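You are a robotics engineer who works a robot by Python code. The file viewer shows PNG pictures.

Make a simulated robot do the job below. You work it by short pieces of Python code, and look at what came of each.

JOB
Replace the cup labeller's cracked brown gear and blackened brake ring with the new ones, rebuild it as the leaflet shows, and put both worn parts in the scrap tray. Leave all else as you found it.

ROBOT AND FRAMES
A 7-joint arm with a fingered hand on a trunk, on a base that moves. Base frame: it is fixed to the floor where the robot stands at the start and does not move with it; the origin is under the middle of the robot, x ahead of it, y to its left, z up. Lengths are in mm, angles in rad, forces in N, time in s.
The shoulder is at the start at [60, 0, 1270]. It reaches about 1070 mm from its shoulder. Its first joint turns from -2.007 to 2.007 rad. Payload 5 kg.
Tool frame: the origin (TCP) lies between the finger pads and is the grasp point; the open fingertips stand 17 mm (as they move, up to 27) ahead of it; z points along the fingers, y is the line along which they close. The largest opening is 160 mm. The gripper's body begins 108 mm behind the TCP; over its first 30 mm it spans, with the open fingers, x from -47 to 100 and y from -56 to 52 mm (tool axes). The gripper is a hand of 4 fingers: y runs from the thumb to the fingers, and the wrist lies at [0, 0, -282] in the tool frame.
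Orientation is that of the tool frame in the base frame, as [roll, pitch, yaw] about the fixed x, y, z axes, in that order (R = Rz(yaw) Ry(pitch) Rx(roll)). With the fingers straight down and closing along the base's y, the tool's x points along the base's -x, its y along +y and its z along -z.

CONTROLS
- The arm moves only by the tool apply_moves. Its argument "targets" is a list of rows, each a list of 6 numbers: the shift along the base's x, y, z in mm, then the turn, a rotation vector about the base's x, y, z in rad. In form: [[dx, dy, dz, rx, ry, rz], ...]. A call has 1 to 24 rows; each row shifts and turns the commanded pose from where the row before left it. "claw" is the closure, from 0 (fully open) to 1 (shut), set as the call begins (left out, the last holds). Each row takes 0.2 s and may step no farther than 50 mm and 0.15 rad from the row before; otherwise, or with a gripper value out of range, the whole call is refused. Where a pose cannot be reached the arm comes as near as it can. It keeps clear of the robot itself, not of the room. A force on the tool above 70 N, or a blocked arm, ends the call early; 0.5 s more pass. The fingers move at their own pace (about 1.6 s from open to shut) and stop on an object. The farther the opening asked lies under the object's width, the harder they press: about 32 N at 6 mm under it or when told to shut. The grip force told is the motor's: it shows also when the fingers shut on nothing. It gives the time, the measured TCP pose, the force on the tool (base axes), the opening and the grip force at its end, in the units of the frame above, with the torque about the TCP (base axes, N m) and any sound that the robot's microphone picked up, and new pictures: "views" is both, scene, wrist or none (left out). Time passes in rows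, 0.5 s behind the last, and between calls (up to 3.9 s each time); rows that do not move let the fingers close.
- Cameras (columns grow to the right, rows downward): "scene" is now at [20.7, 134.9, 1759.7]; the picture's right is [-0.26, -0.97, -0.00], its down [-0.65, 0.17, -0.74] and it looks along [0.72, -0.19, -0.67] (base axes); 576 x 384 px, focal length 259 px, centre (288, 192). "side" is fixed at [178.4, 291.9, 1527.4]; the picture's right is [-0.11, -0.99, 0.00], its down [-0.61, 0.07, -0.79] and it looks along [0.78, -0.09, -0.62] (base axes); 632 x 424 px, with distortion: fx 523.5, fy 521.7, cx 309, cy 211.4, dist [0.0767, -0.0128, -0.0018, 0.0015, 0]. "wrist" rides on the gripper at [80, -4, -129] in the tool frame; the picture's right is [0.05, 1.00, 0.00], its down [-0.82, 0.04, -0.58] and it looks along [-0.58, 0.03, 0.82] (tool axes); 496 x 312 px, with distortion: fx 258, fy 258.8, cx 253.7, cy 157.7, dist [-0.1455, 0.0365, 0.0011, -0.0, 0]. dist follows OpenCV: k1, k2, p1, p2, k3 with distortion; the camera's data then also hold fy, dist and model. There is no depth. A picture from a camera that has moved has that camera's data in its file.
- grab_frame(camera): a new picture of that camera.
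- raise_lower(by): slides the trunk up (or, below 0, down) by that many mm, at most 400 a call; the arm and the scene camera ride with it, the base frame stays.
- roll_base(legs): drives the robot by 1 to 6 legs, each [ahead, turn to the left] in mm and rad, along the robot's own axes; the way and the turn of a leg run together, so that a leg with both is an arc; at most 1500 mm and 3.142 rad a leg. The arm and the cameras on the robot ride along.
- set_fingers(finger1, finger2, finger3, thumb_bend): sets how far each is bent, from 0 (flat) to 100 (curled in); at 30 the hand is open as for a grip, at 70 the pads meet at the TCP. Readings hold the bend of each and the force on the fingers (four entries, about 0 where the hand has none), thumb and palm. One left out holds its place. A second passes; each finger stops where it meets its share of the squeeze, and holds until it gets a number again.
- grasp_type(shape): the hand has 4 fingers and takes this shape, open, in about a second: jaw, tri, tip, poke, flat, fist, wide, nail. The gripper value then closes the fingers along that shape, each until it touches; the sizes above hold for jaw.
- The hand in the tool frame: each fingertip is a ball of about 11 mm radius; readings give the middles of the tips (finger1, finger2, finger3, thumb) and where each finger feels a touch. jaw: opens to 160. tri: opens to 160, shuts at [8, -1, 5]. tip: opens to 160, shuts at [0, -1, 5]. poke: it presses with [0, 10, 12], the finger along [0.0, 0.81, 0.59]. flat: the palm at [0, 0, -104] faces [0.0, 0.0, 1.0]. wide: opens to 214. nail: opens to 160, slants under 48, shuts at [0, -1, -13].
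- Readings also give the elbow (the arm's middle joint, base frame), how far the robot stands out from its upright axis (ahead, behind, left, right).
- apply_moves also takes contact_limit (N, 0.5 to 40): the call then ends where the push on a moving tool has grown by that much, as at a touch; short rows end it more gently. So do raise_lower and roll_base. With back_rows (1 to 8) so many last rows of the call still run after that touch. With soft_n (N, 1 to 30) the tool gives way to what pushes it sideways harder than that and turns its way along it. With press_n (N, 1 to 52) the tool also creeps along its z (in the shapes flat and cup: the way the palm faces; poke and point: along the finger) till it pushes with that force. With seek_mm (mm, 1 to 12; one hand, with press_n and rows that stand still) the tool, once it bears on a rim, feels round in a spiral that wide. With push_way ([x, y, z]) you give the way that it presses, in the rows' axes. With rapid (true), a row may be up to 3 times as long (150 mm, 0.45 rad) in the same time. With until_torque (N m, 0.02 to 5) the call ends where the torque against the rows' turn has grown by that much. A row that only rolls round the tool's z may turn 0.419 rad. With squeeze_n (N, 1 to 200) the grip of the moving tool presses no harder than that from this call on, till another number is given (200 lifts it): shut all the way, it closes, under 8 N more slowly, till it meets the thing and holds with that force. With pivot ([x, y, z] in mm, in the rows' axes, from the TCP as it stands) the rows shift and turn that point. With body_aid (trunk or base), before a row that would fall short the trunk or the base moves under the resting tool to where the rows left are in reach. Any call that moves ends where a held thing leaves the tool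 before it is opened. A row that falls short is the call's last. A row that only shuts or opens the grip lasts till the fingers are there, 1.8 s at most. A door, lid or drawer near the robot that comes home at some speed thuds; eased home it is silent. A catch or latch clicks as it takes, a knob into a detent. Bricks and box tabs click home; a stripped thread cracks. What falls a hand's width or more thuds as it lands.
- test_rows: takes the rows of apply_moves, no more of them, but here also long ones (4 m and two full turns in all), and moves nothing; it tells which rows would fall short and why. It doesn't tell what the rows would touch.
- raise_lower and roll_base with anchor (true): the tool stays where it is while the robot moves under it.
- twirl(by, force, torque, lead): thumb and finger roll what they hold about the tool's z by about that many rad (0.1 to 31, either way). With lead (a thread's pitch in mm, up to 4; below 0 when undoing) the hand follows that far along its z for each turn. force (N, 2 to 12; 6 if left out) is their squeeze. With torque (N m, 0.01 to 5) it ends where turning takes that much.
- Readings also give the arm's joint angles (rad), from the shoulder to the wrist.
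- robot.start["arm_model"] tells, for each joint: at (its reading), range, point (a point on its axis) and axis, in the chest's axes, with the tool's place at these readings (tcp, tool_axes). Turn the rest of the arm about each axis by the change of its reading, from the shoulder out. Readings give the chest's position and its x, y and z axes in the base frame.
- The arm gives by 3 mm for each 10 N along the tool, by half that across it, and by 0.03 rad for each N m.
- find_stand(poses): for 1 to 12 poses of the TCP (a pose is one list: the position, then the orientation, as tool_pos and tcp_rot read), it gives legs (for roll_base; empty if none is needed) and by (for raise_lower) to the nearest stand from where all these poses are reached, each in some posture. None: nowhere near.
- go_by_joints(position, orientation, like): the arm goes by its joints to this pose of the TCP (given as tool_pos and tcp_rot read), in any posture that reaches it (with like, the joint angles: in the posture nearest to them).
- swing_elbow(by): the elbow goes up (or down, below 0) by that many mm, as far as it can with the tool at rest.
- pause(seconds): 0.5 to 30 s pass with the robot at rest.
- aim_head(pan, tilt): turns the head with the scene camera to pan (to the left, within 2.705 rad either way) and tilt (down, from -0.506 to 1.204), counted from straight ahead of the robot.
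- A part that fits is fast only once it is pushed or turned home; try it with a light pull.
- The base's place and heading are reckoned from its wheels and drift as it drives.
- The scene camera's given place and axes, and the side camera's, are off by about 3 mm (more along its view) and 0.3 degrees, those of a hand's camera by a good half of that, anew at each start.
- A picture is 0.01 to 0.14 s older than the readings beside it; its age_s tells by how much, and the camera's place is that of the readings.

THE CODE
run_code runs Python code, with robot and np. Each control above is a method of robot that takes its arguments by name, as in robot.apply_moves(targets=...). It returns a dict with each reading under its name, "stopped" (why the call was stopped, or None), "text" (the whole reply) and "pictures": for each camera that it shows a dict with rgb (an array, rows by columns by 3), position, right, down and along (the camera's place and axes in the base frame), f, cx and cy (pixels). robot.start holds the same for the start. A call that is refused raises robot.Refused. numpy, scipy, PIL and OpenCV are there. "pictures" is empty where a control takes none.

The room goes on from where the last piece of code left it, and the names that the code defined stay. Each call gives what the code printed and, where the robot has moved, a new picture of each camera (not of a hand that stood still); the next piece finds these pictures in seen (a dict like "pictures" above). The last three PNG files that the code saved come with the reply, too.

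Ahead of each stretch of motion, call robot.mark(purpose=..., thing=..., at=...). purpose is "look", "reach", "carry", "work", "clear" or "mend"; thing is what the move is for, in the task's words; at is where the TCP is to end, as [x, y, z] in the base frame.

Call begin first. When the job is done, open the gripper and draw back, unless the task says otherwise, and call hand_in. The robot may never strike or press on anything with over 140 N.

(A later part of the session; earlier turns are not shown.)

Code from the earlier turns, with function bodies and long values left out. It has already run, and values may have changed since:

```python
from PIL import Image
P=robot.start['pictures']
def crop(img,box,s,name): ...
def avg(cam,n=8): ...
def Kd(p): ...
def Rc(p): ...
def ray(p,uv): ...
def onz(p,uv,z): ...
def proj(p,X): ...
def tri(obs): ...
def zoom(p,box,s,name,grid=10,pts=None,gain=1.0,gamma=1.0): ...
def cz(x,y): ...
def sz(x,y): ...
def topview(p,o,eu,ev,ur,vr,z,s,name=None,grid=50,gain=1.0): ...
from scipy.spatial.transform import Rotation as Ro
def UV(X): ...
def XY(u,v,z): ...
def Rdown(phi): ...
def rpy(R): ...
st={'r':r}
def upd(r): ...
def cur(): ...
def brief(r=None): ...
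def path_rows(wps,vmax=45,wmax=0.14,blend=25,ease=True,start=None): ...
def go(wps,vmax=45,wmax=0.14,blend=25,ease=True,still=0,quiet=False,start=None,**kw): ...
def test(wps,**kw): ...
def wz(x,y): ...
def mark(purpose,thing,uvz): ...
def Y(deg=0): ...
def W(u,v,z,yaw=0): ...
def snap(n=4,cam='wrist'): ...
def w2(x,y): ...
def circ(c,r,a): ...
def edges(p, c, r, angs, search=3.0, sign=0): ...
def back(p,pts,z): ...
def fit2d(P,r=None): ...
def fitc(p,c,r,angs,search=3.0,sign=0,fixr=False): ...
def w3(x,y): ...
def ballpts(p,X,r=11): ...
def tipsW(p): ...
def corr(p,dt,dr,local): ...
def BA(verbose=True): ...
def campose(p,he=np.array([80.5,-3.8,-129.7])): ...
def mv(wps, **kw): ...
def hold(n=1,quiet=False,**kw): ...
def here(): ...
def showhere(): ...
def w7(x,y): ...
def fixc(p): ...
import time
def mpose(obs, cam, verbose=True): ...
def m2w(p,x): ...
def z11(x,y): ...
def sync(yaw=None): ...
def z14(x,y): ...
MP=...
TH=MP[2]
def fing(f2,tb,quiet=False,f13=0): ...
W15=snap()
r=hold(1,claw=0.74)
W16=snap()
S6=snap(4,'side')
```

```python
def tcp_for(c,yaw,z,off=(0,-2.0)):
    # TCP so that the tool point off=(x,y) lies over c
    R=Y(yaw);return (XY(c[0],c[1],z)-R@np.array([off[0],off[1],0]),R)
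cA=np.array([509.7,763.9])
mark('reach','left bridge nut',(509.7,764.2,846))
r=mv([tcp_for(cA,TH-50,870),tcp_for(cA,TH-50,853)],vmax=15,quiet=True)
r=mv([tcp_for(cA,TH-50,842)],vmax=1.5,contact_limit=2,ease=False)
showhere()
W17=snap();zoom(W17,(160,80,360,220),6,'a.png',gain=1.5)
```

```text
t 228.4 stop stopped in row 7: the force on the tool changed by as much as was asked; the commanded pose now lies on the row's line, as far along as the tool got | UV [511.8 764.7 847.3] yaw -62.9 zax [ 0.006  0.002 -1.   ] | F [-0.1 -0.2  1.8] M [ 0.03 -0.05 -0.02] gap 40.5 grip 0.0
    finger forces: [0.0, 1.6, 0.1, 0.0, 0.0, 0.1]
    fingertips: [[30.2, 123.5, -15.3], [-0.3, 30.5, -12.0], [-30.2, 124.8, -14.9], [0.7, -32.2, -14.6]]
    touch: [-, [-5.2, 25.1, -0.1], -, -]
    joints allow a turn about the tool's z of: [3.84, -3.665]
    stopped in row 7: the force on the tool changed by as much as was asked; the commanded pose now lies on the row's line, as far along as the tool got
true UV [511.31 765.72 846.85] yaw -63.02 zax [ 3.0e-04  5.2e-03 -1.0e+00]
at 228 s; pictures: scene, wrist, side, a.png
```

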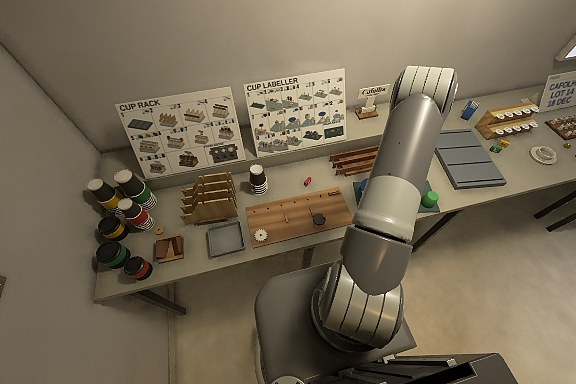

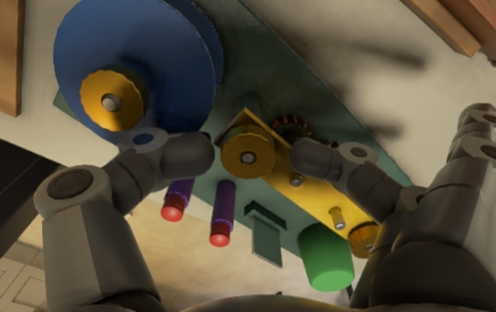

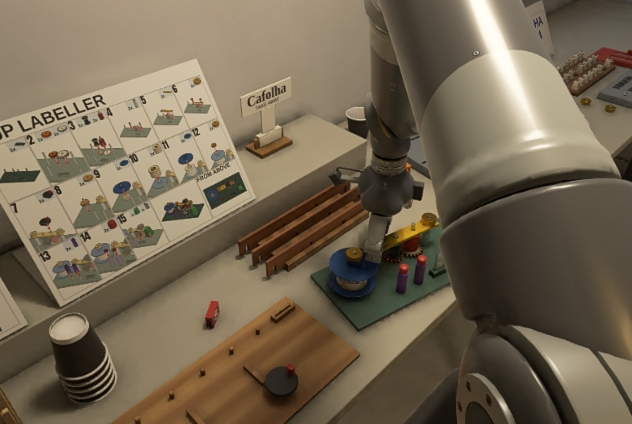

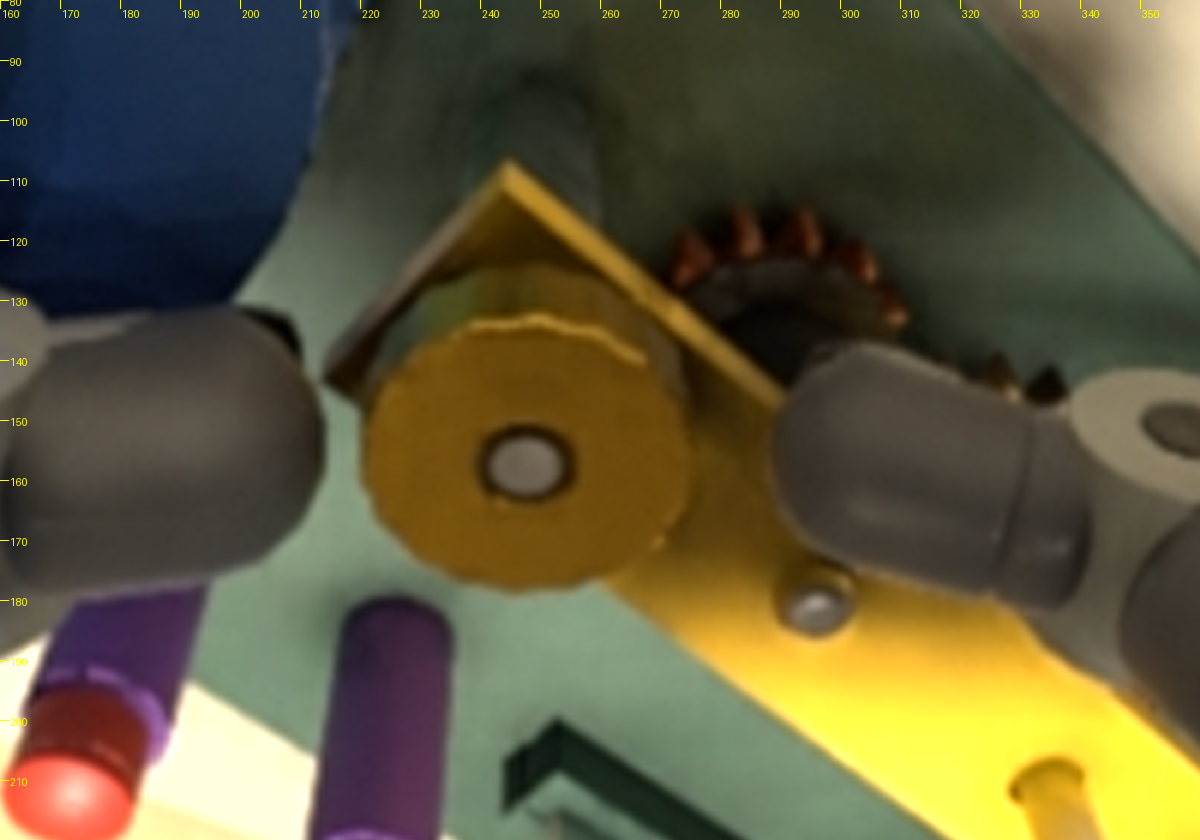

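```python
st['cmd']=(tcp_for(cA,TH-50,847)[0],Y(TH-50))
mark('work','left bridge nut',(509.7,764.2,848))
r=hold(3,claw=0.88,squeeze_n=10)
W18=snap();zoom(W18,(160,80,360,220),6,'a.png',gain=1.5)
```

```text
t 230.1 stop None | UV [512.  764.8 847.3] yaw -62.9 zax [ 0.004  0.003 -1.   ] | F [-2.2 -1.   0.8] M [ 0.02 -0.03  0.  ] gap 25.6 grip 9.6
    mean force: [-1.63, 0.45, 0.72]
    finger forces: [0.0, 6.2, 0.0, 0.1, 9.0, 0.1]
    fingertips: [[29.4, 98.3, 3.7], [0.2, 20.7, -13.2], [-29.7, 98.2, 3.2], [0.1, -25.8, -13.0]]
    touch: [-, [0.7, 12.1, -13.1], -, [1.0, -16.0, -13.2]]
    joints allow a turn about the tool's z of: [3.84, -3.665]
at 230 s; pictures: scene, wrist, side, a.png
```

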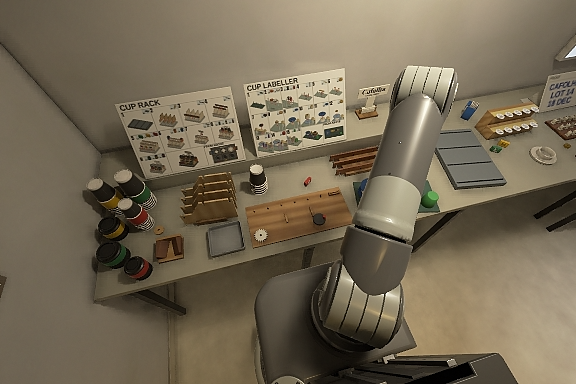

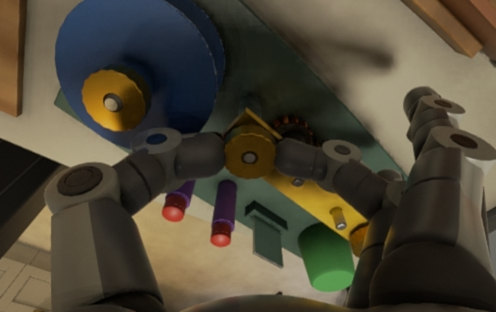

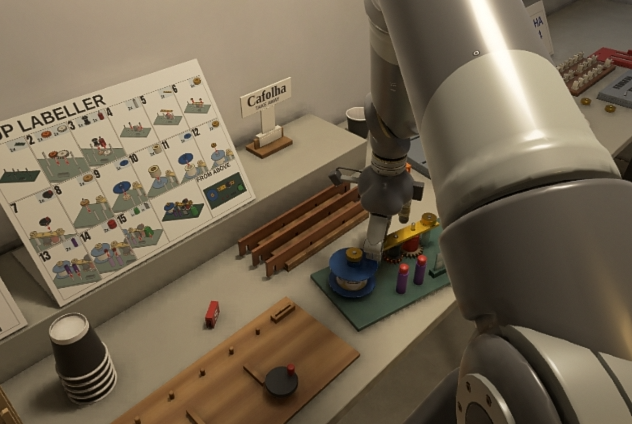

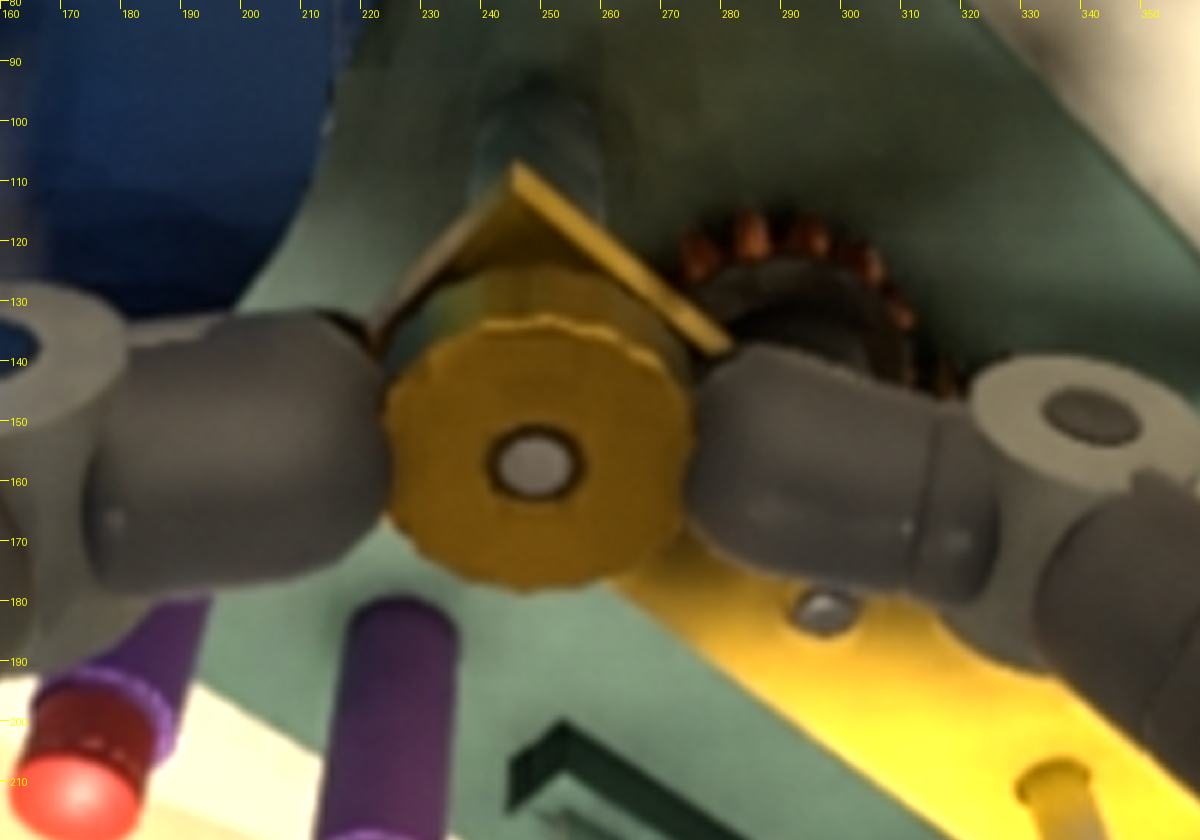

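```python
cA=np.array([509.6,764.3])
r=mv([W(cA[0],cA[1],847.6,TH-20),W(cA[0],cA[1],848,TH+48)],blend=0,until_torque=0.4)
showhere()
W19=snap();zoom(W19,(160,80,360,220),6,'a.png',gain=1.5)
```

```text
t 233.3 stop None | UV [511.2 765.6 847.4] yaw 35.3 zax [ 0.003 -0.001 -1.   ] | F [ 0.4  3.  -0.1] M [-0.02  0.04 -0.06] gap 25.2 grip 10.1
    finger forces: [0.1, 8.9, 0.1, 0.0, 6.7, 0.0]
    fingertips: [[29.7, 93.9, 4.1], [0.2, 22.7, -13.6], [-29.7, 95.5, 4.1], [0.3, -24.8, -14.4]]
    touch: [-, [-0.4, 15.0, -13.1], -, [0.6, -14.1, -14.2]]
    joints allow a turn about the tool's z of: [5.585, -1.92]
true UV [511.01 765.32 848.49] yaw 35.21 zax [ 0.0049  0.0036 -1.    ]
at 233 s; pictures: scene, wrist, side, a.png
```

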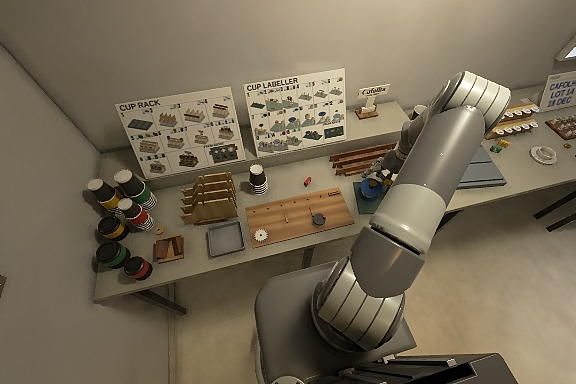

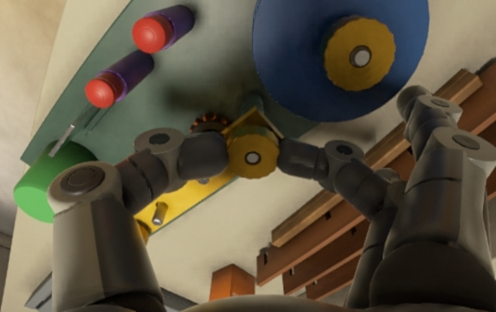

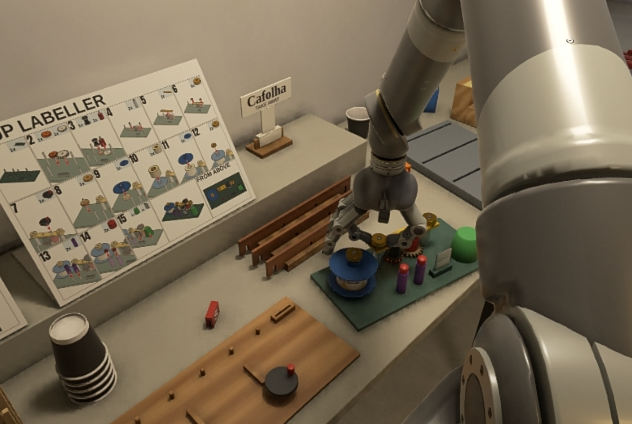

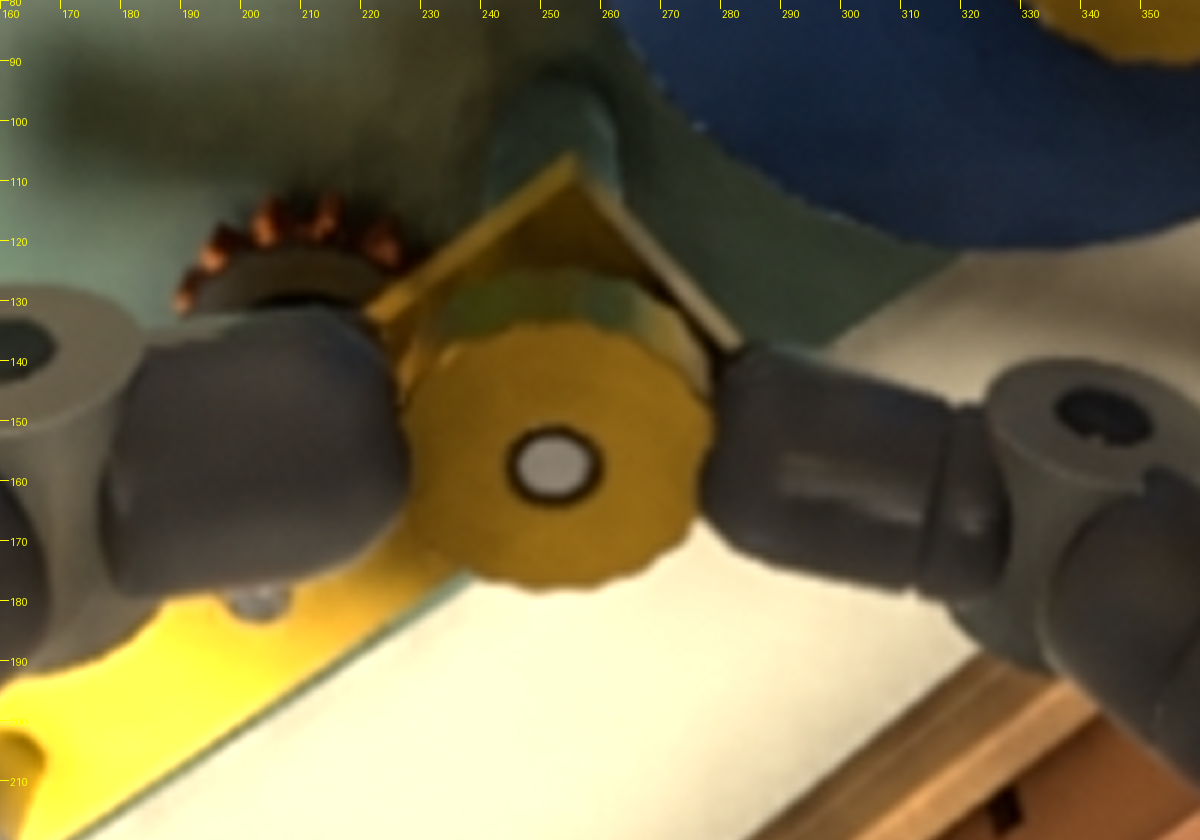

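```python
def rollrows(deg,dz=0.0,step=0.36):
    a=np.radians(deg);n=int(np.ceil(abs(a)/step+0.6));w=np.ones(n);w[0]=w[-1]=0.7;w/=w.sum()
    ax=-st['cmd'][1][:,2]
    return [[0.,0.,0.]+[float(x) for x in ax*a*k] for k in w]
def rows_do(rows,quiet=True,**kw):
    r=upd(robot.apply_moves(targets=rows,**kw))
    if not r['stopped']:
        p,R=st['cmd']
        for w in rows: p=p+np.array(w[:3]);R=Ro.from_rotvec(w[3:]).as_matrix()@R
        st['cmd']=(p,R)
    if not quiet or r['stopped']: brief(r)
    return r
Z0=[[0.]*6]
def line(r):
    t=r.get('touch');
    print('  t',r['time_s'],'UV',UV(np.array(r['tool_pos'])).round(1),'F',UV(np.array(r['force'])).round(1),'Mz',r['moment'][2],'gap',r['finger_gap'],'touch',t,[l for l in r['text'].split('\n') if 'heard' in l])
def stroke(deg,dz,opn=0.75,cls=0.88,sq=10,**kw):
    # open, wind back, close, turn by deg (anticlockwise +) ; dz: shift made while open
    r=rows_do(Z0+rollrows(-deg)+[[0,0,dz,0,0,0]],claw=opn)
    if r['stopped']: return r
    r=rows_do(Z0+rollrows(deg),claw=cls,squeeze_n=sq,**kw);line(r)
    return r
r=mv([W(509.6,764.9,848,TH+48)],quiet=True)
t0=time.time()
for i in range(4):
    r=stroke(98,0.4)
    if r['stopped']: break
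print(time.time()-t0)
W20=snap()
a=zoom(W19,(210,95,295,190),8,None,gain=1.3);b=zoom(W20,(210,95,295,190),8,None,gain=1.3)
im=Image.new('RGB',(1360,760));im.paste(a,(0,0));im.paste(b,(680,0));im.save('a.png')
```

```text
t 238.9 UV [510.3 766.7 848.2] F [0.4 3.1 0.5] Mz -0.05 gap 23.8 touch [None, [0.7, 13.6, -11.8], None, [-0.9, -14.9, -14.2]] []
  t 244.5 UV [509.4 766.5 849.5] F [-0.   2.8 -0.4] Mz 0.0 gap 24.2 touch [None, [0.1, 13.5, -12.7], None, [0.1, -15.4, -14.3]] []
  t 249.8 UV [509.3 765.9 849.3] F [0.5 2.5 0.1] Mz -0.03 gap 23.9 touch [None, [0.0, 14.0, -12.2], None, [1.3, -14.9, -14.7]] []
  t 254.7 UV [509.9 766.  848.4] F [1.1 2.7 0. ] Mz 0.0 gap 23.9 touch [None, [0.4, 13.1, -12.3], None, [0.0, -15.7, -15.4]] []
40.39715075492859
at 255 s; pictures: scene, wrist, side, a.png
```

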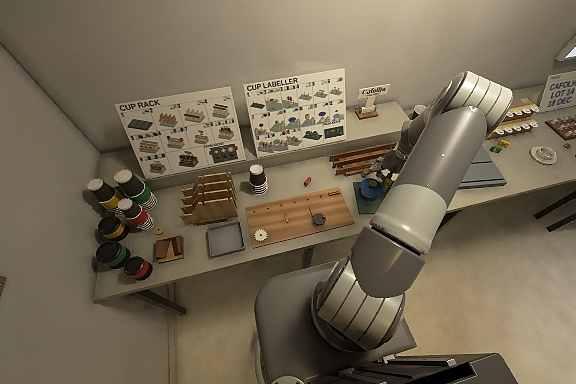

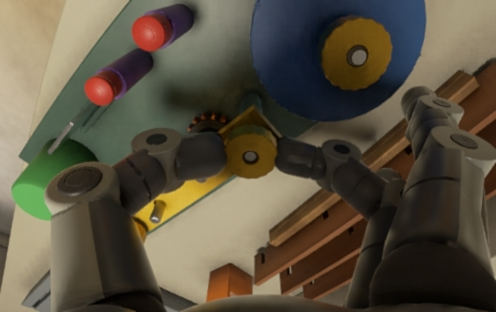

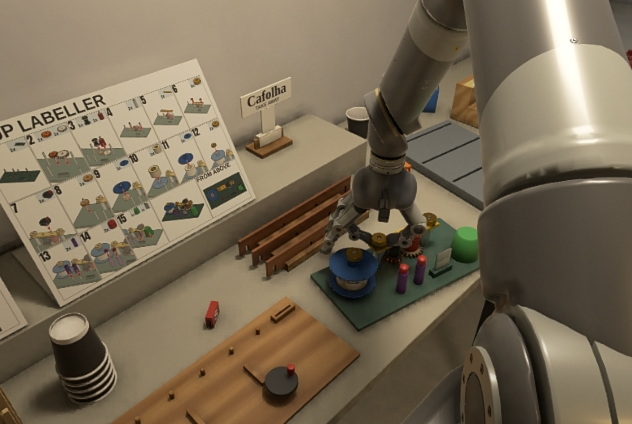

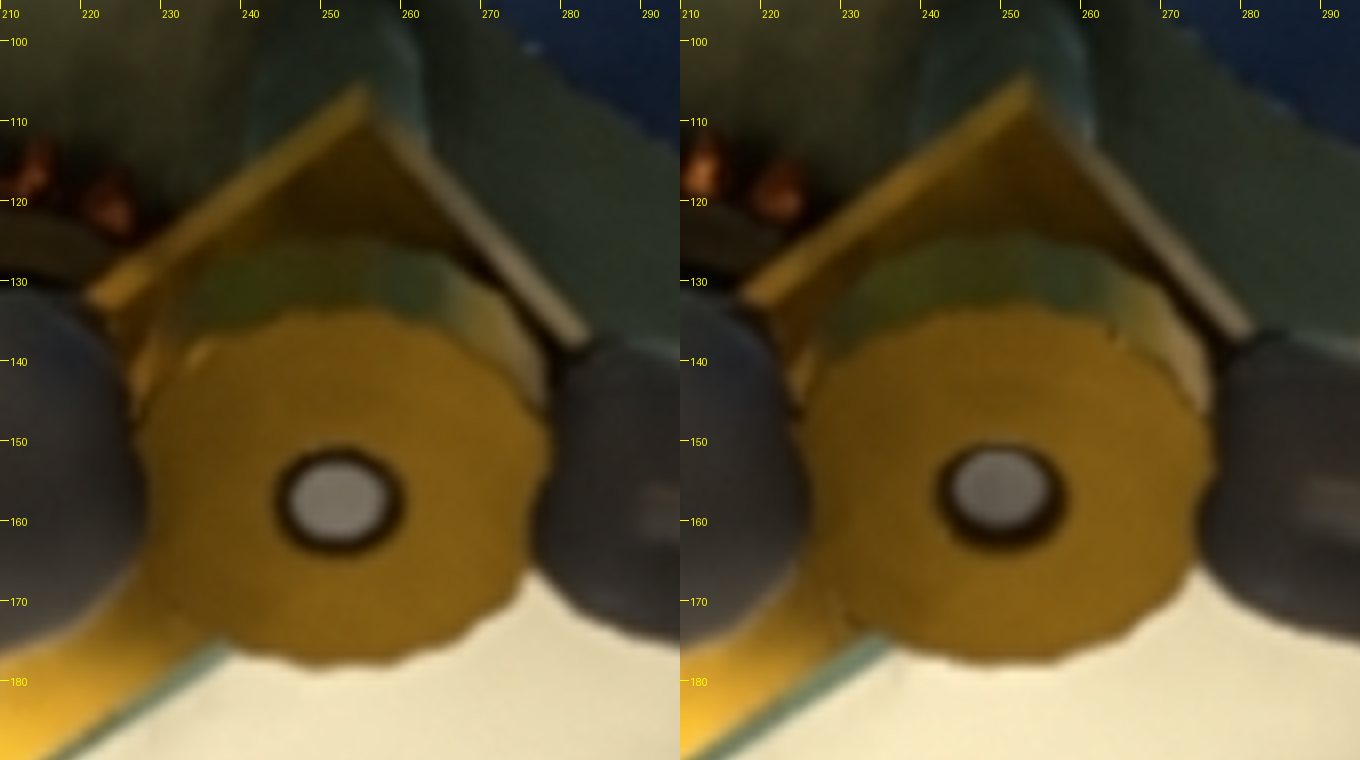

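```python
def pull(dz=5,lim=3,quiet=False):
    p0,R0=st['cmd']
    n=int(np.ceil(dz/1.7))
    r=upd(robot.apply_moves(targets=[[0,0,dz/n,0,0,0]]*n,contact_limit=lim))
    if not r['stopped']: st['cmd']=(p0+np.array([0,0,dz]),R0)
    if not quiet: brief(r)
    return r
c0=st['cmd']
r=pull(6,3)
W21=snap()
a=zoom(W20,(210,95,295,190),8,None,gain=1.3);b=zoom(W21,(210,95,295,190),8,None,gain=1.3)
im=Image.new('RGB',(1360,760));im.paste(a,(0,0));im.paste(b,(680,0));im.save('a.png')
```

```text
t 255.7 stop stopped in row 3: the force on the tool changed by as much as was asked; the commanded pose now lies on the row's line, as far along as the tool got | UV [509.9 766.2 848.8] yaw 35.6 zax [ 0.001  0.    -1.   ] | F [ 0.9  3.2 -0.1] M [-0.04  0.02 -0.06] gap 23.6 grip 9.9
    finger forces: [0.0, 8.6, 0.0, 0.0, 7.0, 0.0]
    fingertips: [[29.4, 95.2, 5.1], [-0.6, 21.2, -12.7], [-30.1, 95.3, 5.4], [0.1, -25.8, -14.7]]
    touch: [-, [0.0, 13.0, -12.4], -, [0.2, -15.9, -15.2]]
    joints allow a turn about the tool's z of: [5.585, -1.92]
    stopped in row 3: the force on the tool changed by as much as was asked; the commanded pose now lies on the row's line, as far along as the tool got
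at 256 s; pictures: scene, wrist, side, a.png
```

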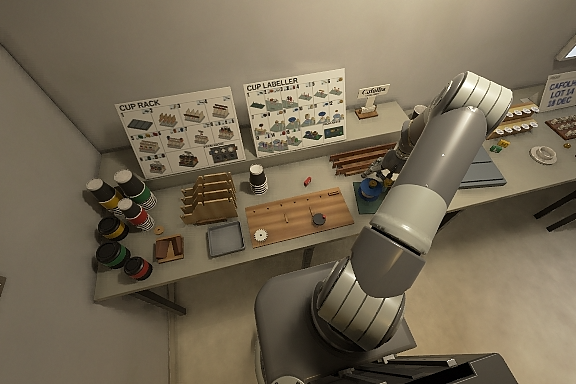

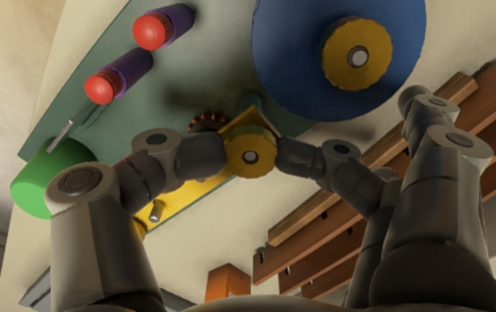

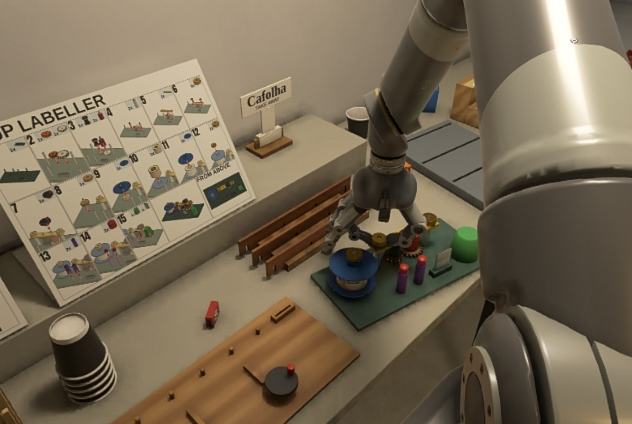

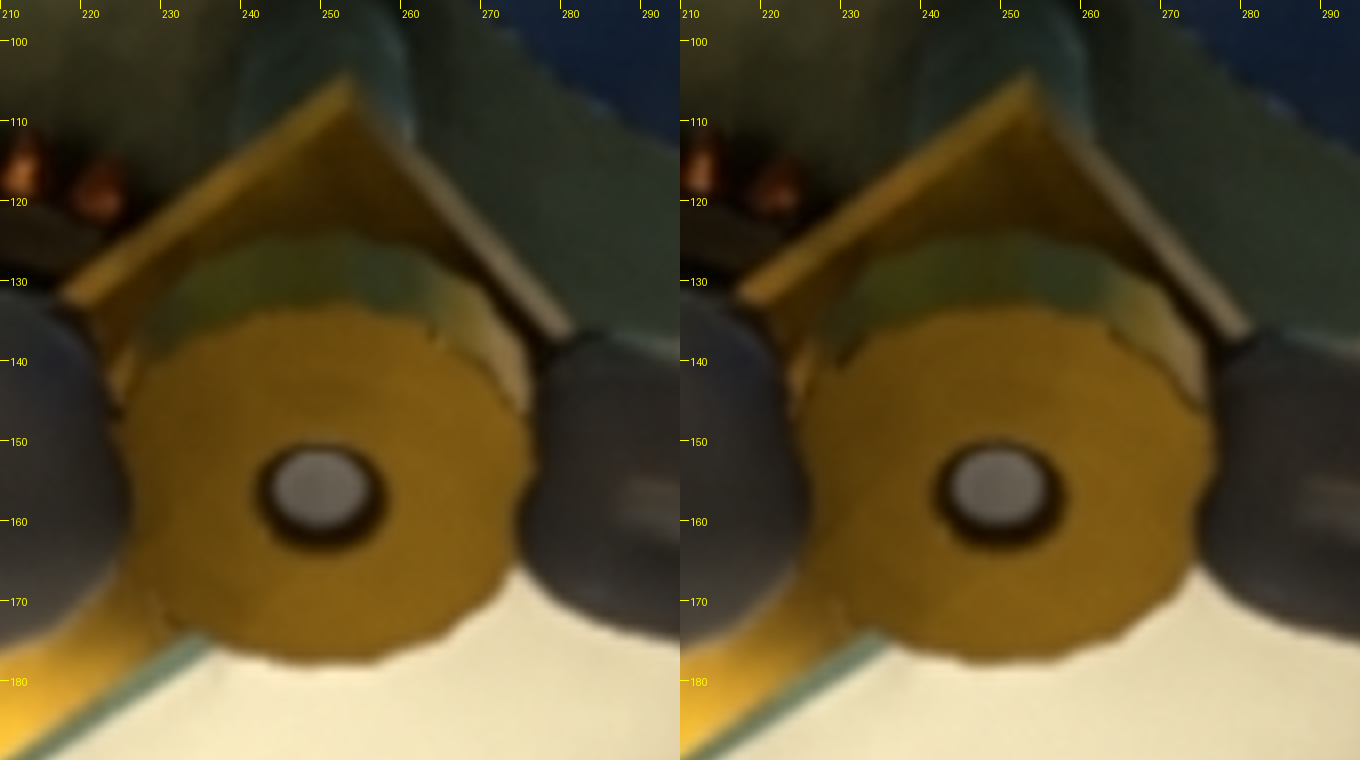

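```python
st['cmd']=(XY(509.6,764.9,848.9),Y(TH+48))
for i in range(4):
    r=stroke(98,0.35)
    if r['stopped']: break
W22=snap()
def pair(A,B,box=(210,95,295,190),s=8,name='a.png',gain=1.3):
    a=zoom(A,box,s,None,gain=gain);b=zoom(B,box,s,None,gain=gain)
    im=Image.new('RGB',(a.width*2,a.height));im.paste(a,(0,0));im.paste(b,(a.width,0));im.save(name)
pair(W21,W22)
```

```text
t 261.1 UV [509.3 765.5 851.8] F [ 0.2  3.3 -0.4] Mz -0.04 gap 24.1 touch [None, [-1.3, 13.7, -11.9], None, [0.9, -14.7, -13.6]] []
  t 266.7 UV [510.3 764.9 851.1] F [-0.8  3.1 -0.5] Mz -0.03 gap 24.9 touch [None, [-0.8, 14.1, -12.1], None, [1.6, -15.7, -14.6]] []
  t 271.8 UV [509.1 766.2 851.7] F [ 2.   4.1 -1. ] Mz -0.05 gap 24.3 touch [None, [-0.6, 14.6, -12.8], None, [0.8, -16.2, -15.3]] []
  t 276.9 UV [509.6 766.3 851.3] F [0.2 3.1 0.5] Mz -0.02 gap 24.3 touch [None, [-0.3, 14.1, -11.7], None, [-0.2, -15.1, -15.0]] []
at 277 s; pictures: scene, wrist, side, a.png
```

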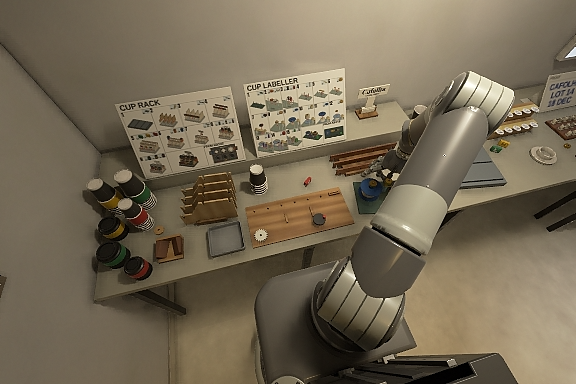

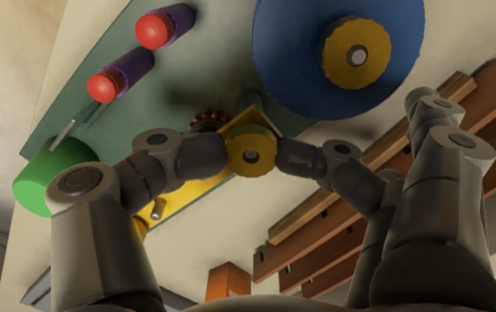

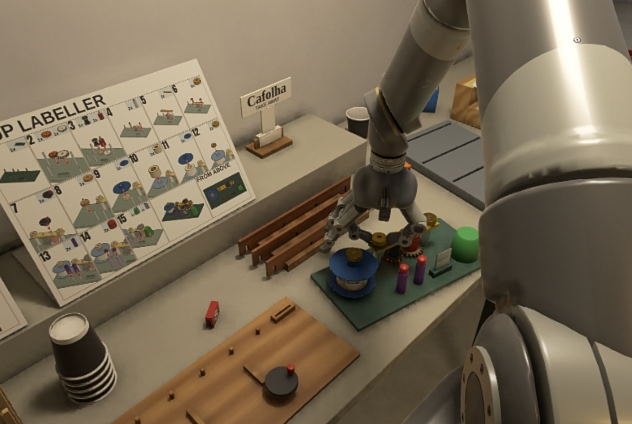

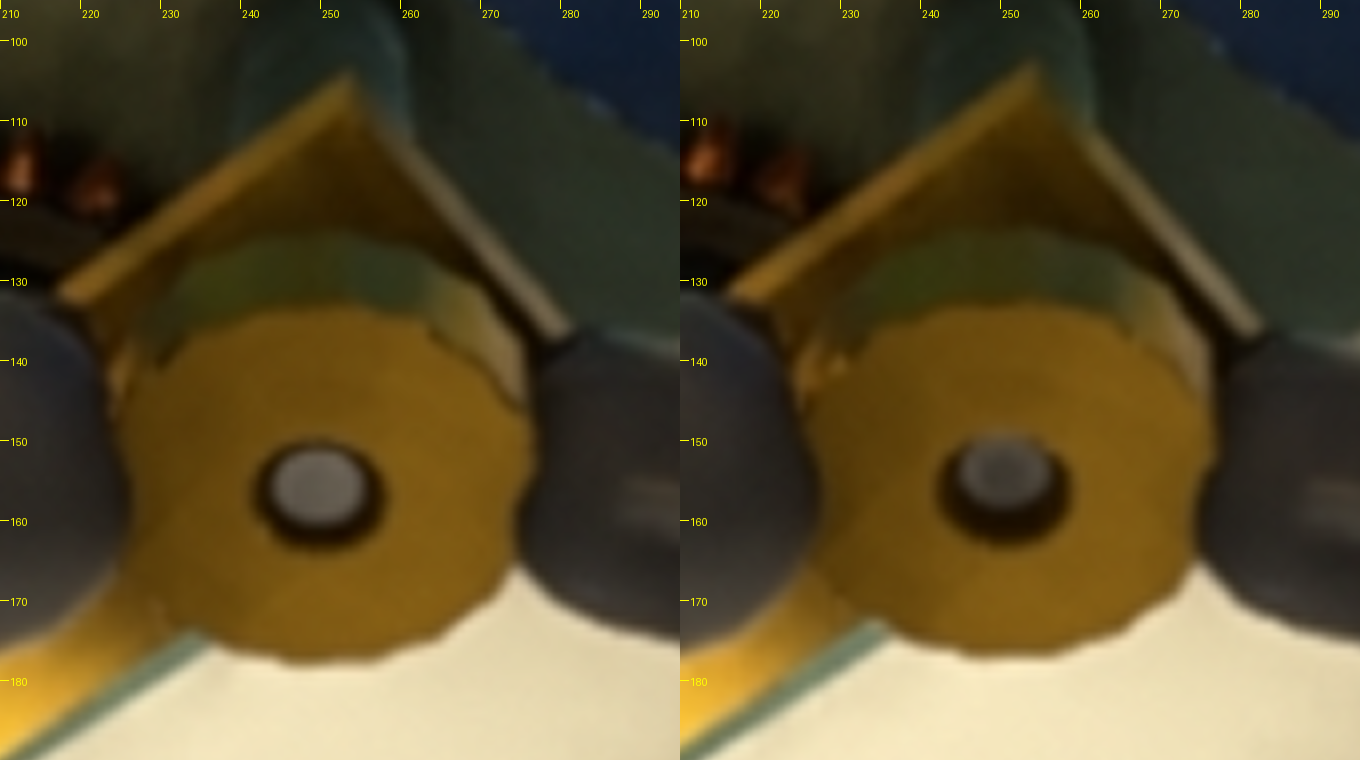

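```python
for i in range(7):
    r=stroke(98,0.36)
    if r['stopped']: break
W23=snap()
pair(W22,W23)
```

```text
t 282.1 UV [509.2 766.5 851.8] F [-1.8  3.   0.8] Mz 0.01 gap 23.7 touch [None, [-1.4, 13.3, -12.3], None, [0.2, -15.5, -14.8]] []
  t 287.6 UV [510.6 765.5 852.5] F [-1.5  1.7 -0.1] Mz -0.01 gap 25.0 touch [None, [0.4, 13.5, -11.2], None, [1.0, -15.5, -14.0]] []
  t 292.7 UV [511.3 766.1 854.5] F [-2.1  3.1  0.2] Mz -0.02 gap 23.3 touch [None, [1.2, 12.7, -11.6], None, [-1.6, -15.1, -14.9]] []
  t 298.2 UV [509.8 764.8 852.4] F [-0.   1.9  0.4] Mz 0.02 gap 24.0 touch [None, [-0.1, 14.6, -11.6], None, [0.1, -15.6, -13.8]] []
  t 303.8 UV [509.7 764.8 852.6] F [-0.8  2.3  0.7] Mz 0.01 gap 24.2 touch [None, [-1.0, 14.3, -12.2], None, [1.6, -15.6, -14.3]] []
  t 309.1 UV [509.1 765.9 854.9] F [-2.2  3.4  1.4] Mz 0.03 gap 24.1 touch [None, [-0.5, 13.1, -12.1], None, [1.9, -15.9, -13.9]] []
  t 314.5 UV [509.5 765.8 855.8] F [-0.7  2.7 -0.1] Mz -0.02 gap 23.7 touch [None, [1.0, 13.1, -12.5], None, [-1.8, -16.0, -12.9]] []
at 314 s; pictures: scene, wrist, side, a.png
```

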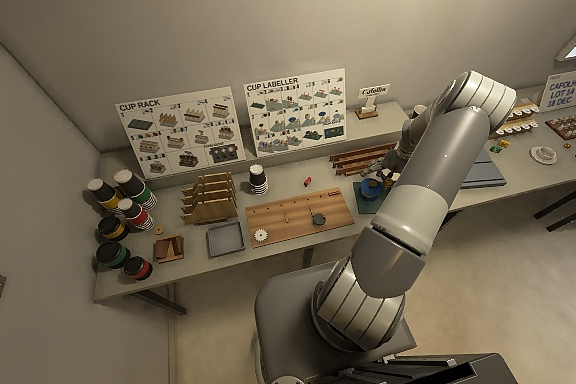

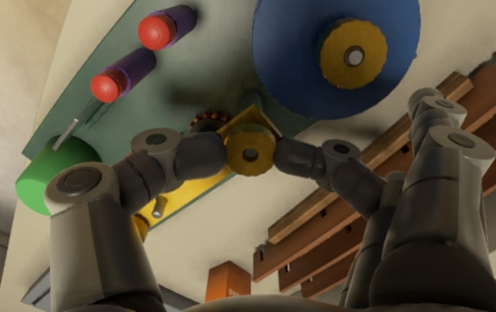

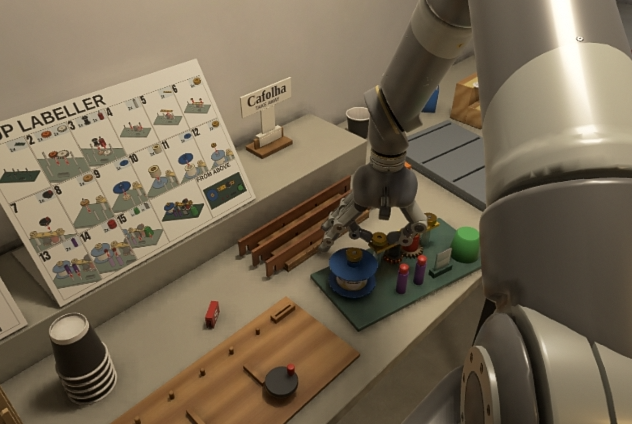

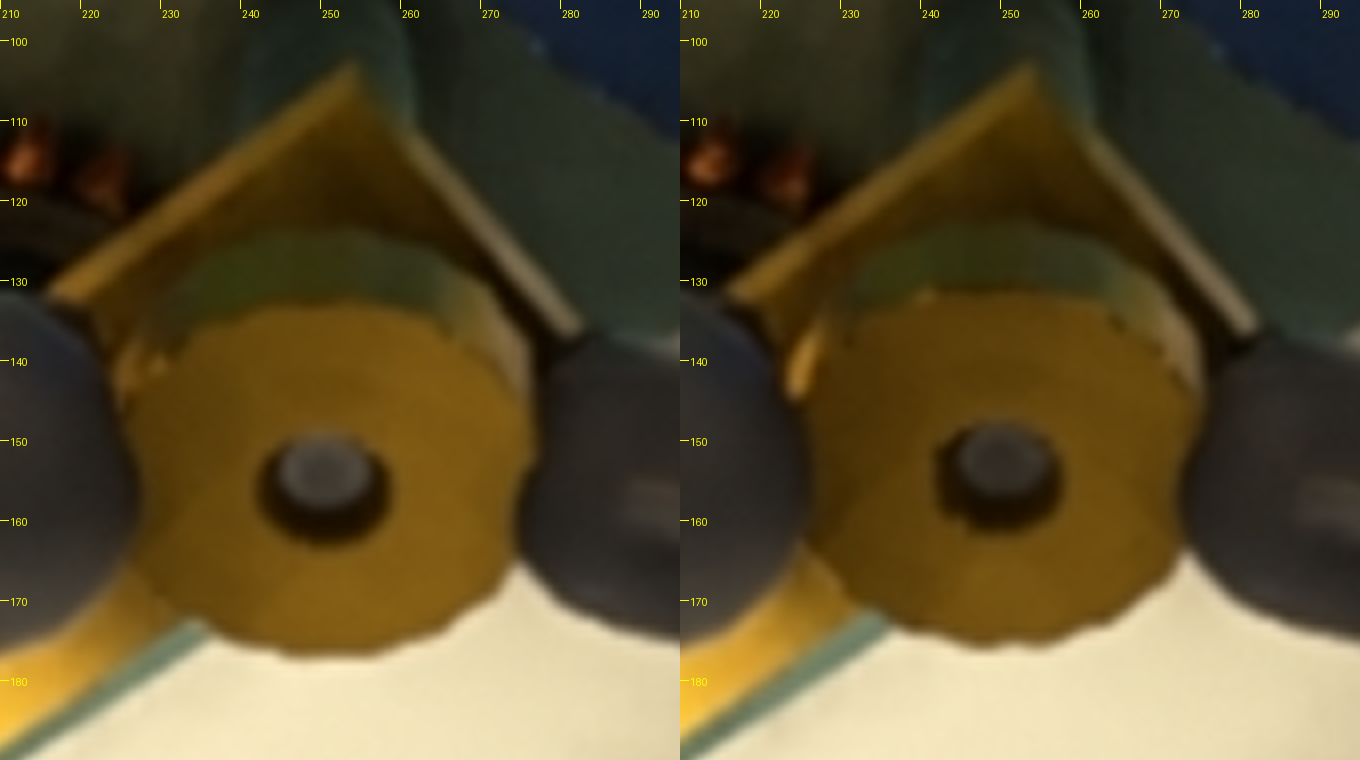

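```python
r=rows_do(Z0+rollrows(-48)+[[0,0,-3.0,0,0,0]],claw=0.75);print(UV(st['cmd'][0]))
r=rows_do(Z0,claw=0.88,squeeze_n=10);line(r)
Wg=snap(2)
mark('work','left bridge nut',(509.6,764.9,875))
r=pull(22,5)
W24=snap();pair(Wg,W24)
```

```text
[509.6  764.9  849.82]
  t 318.2 UV [511.1 765.5 852.6] F [-0.6 -0.1  0.2] Mz 0.01 gap 25.7 touch [None, [-1.3, 13.8, -11.8], None, [0.7, -14.6, -14.6]] []
t 321.1 stop None | UV [510.5 766.2 874.3] yaw -12.5 zax [ 0.001  0.002 -1.   ] | F [-0.2 -0.1  0.3] M [0.04 0.03 0.  ] gap 23.9 grip 9.8
    finger forces: [0.0, 8.2, 0.1, 0.0, 8.2, 0.0]
    fingertips: [[30.1, 105.8, 0.3], [0.0, 21.2, -11.5], [-30.3, 94.9, 5.3], [0.3, -24.8, -13.2]]
    touch: [-, [-0.6, 15.0, -12.2], -, [1.6, -14.9, -14.0]]
    joints allow a turn about the tool's z of: [4.712, -2.793]
at 321 s; pictures: scene, wrist, side, a.png
```

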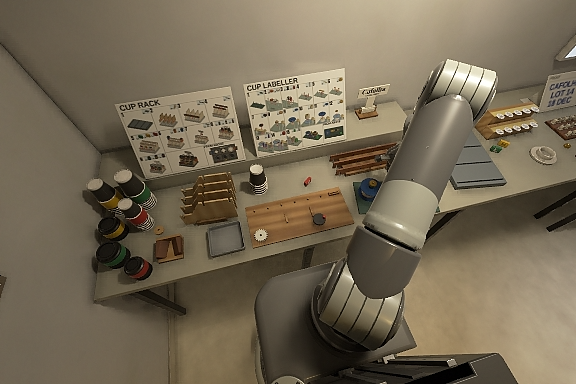

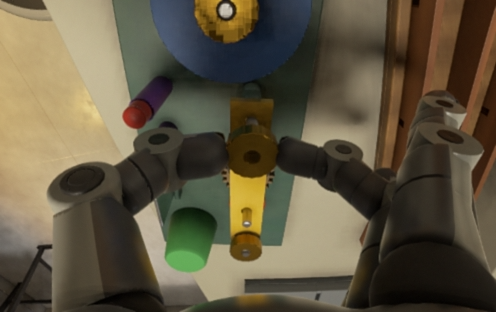

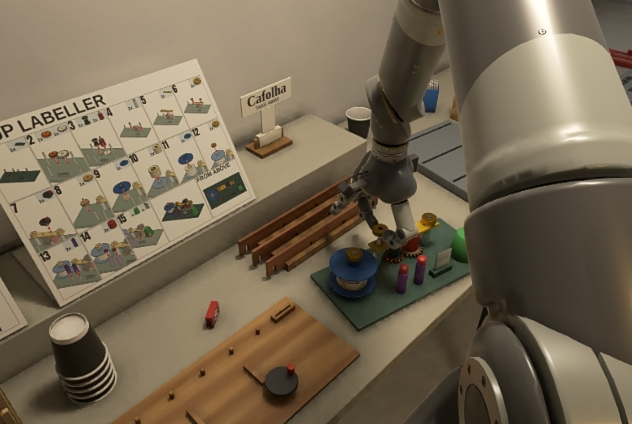

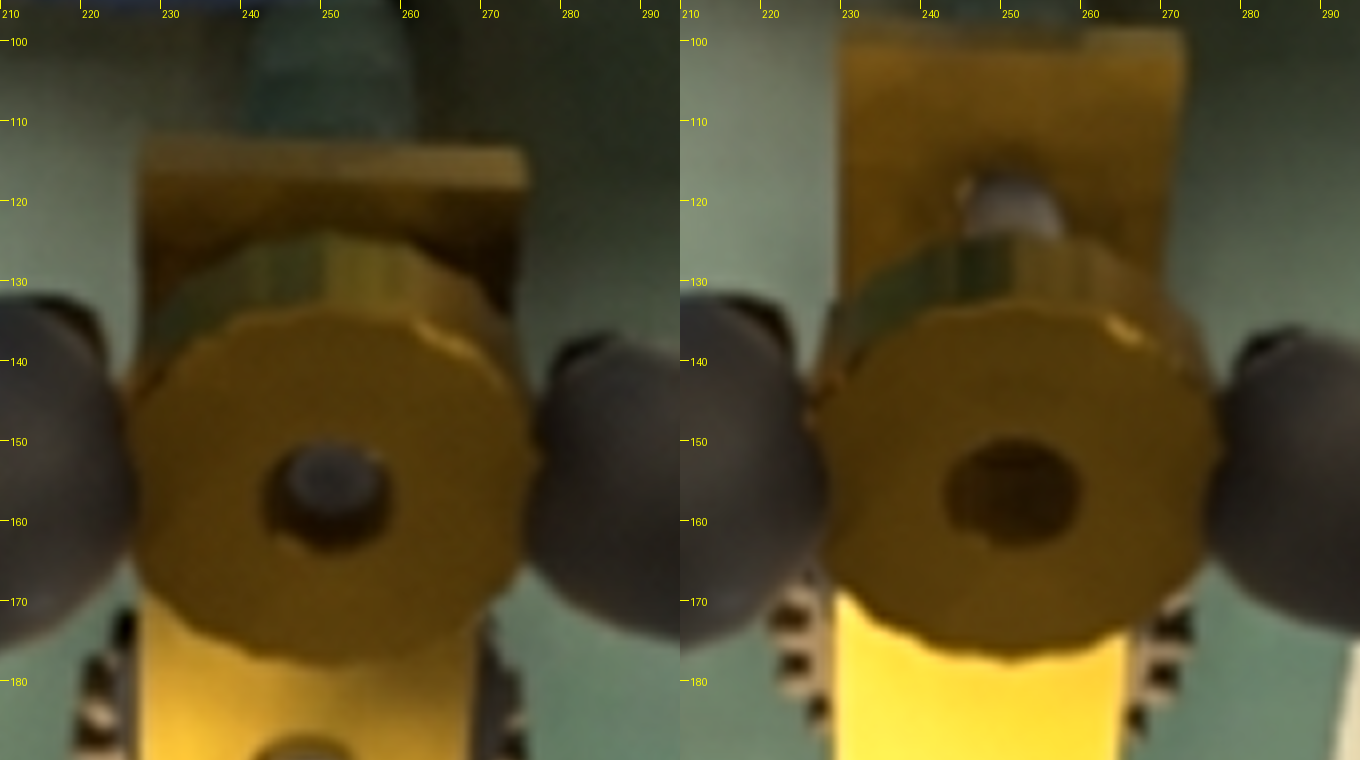

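```python
def toolcam(p):
    # the wrist camera in the tool frame, dressed so that UV() of a point gives (-x, y, -z) of the tool
    q=dict(p);R=Y(0);Rhe=Rdown(np.pi/2).T@Rc(P['wrist'])
    q['position']=R@np.array([80.5,-3.8,-129.7]);q['right'],q['down'],q['along']=(R@Rhe).T
    return fixc(q)
for z in (12,14,16,18):
    q=toolcam(W24);c,r_,res,e=fitc(q,UV(onz(q,(251.3,156.5),z)),14.8,np.r_[np.arange(-55,56,5),np.arange(140,221,5)],2.5);print(c.round(1),round(r_,2),round(res,2))
print(sync())
mark('carry','left bridge nut',(250,742,787))
r=mv([W(505,763,910,TH),W(290,745,905,0),W(250,742,860,0),W(250,742,808,0)],blend=35)
r=mv([W(250,742,780,0)],vmax=2.5,contact_limit=2.5,ease=False)
showhere()
W25=snap();zoom(W25,(150,40,496,240),4,'a.png',gain=1.3)
```

```text
[ 2.  -1.9 12. ] 14.83 0.15
[ 0.6 -1.9 14. ] 14.58 0.15
[-0.8 -2.  16. ] 14.33 0.15
[-2.2 -2.  18. ] 14.07 0.14
[510.42074968 765.44337454 873.94975532]
t 323.5 stop None | UV [250.4 739.9 809.2] yaw -0.3 zax [-0.003 -0.005 -1.   ] | F [ 0.5  0.5 -1. ] M [ 0.02  0.05 -0.01] gap 24.7 grip 9.9
    finger forces: [0.1, 7.8, 0.0, 0.1, 7.7, 0.1]
    fingertips: [[30.1, 105.8, 0.3], [0.0, 21.2, -11.5], [-30.3, 94.9, 5.3], [-0.3, -26.1, -13.5]]
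    touch: [-, [-1.6, 14.3, -12.3], -, [1.5, -14.9, -14.0]]
    joints allow a turn about the tool's z of: [4.712, -3.491]
t 325.2 stop stopped in row 6: the force on the tool changed by as much as was asked; the commanded pose now lies on the row's line, as far along as the tool got | UV [251.  743.2 800.3] yaw -0.1 zax [ 0.006 -0.002 -1.   ] | F [ 0.  -0.3  0.4] M [ 0.07 -0.03  0.04] gap 24.8 grip 9.8
    finger forces: [0.0, 7.8, 1.1, 0.0, 7.8, 0.1]
    fingertips: [[30.1, 105.8, 0.3], [0.0, 21.2, -11.5], [-30.4, 96.6, 4.0], [-0.3, -26.1, -13.5]]
    touch: [-, [-1.1, 13.8, -12.0], [-30.1, 91.9, 12.2], [0.3, -14.6, -14.0]]
    joints allow a turn about the tool's z of: [4.712, -3.491]
    stopped in row 6: the force on the tool changed by as much as was asked; the commanded pose now lies on the row's line, as far along as the tool got
true UV [250.59 741.36 799.21] yaw -0.15 zax [ 0.0038  0.0018 -1.    ]
at 325 s; pictures: scene, wrist, side, a.png
```

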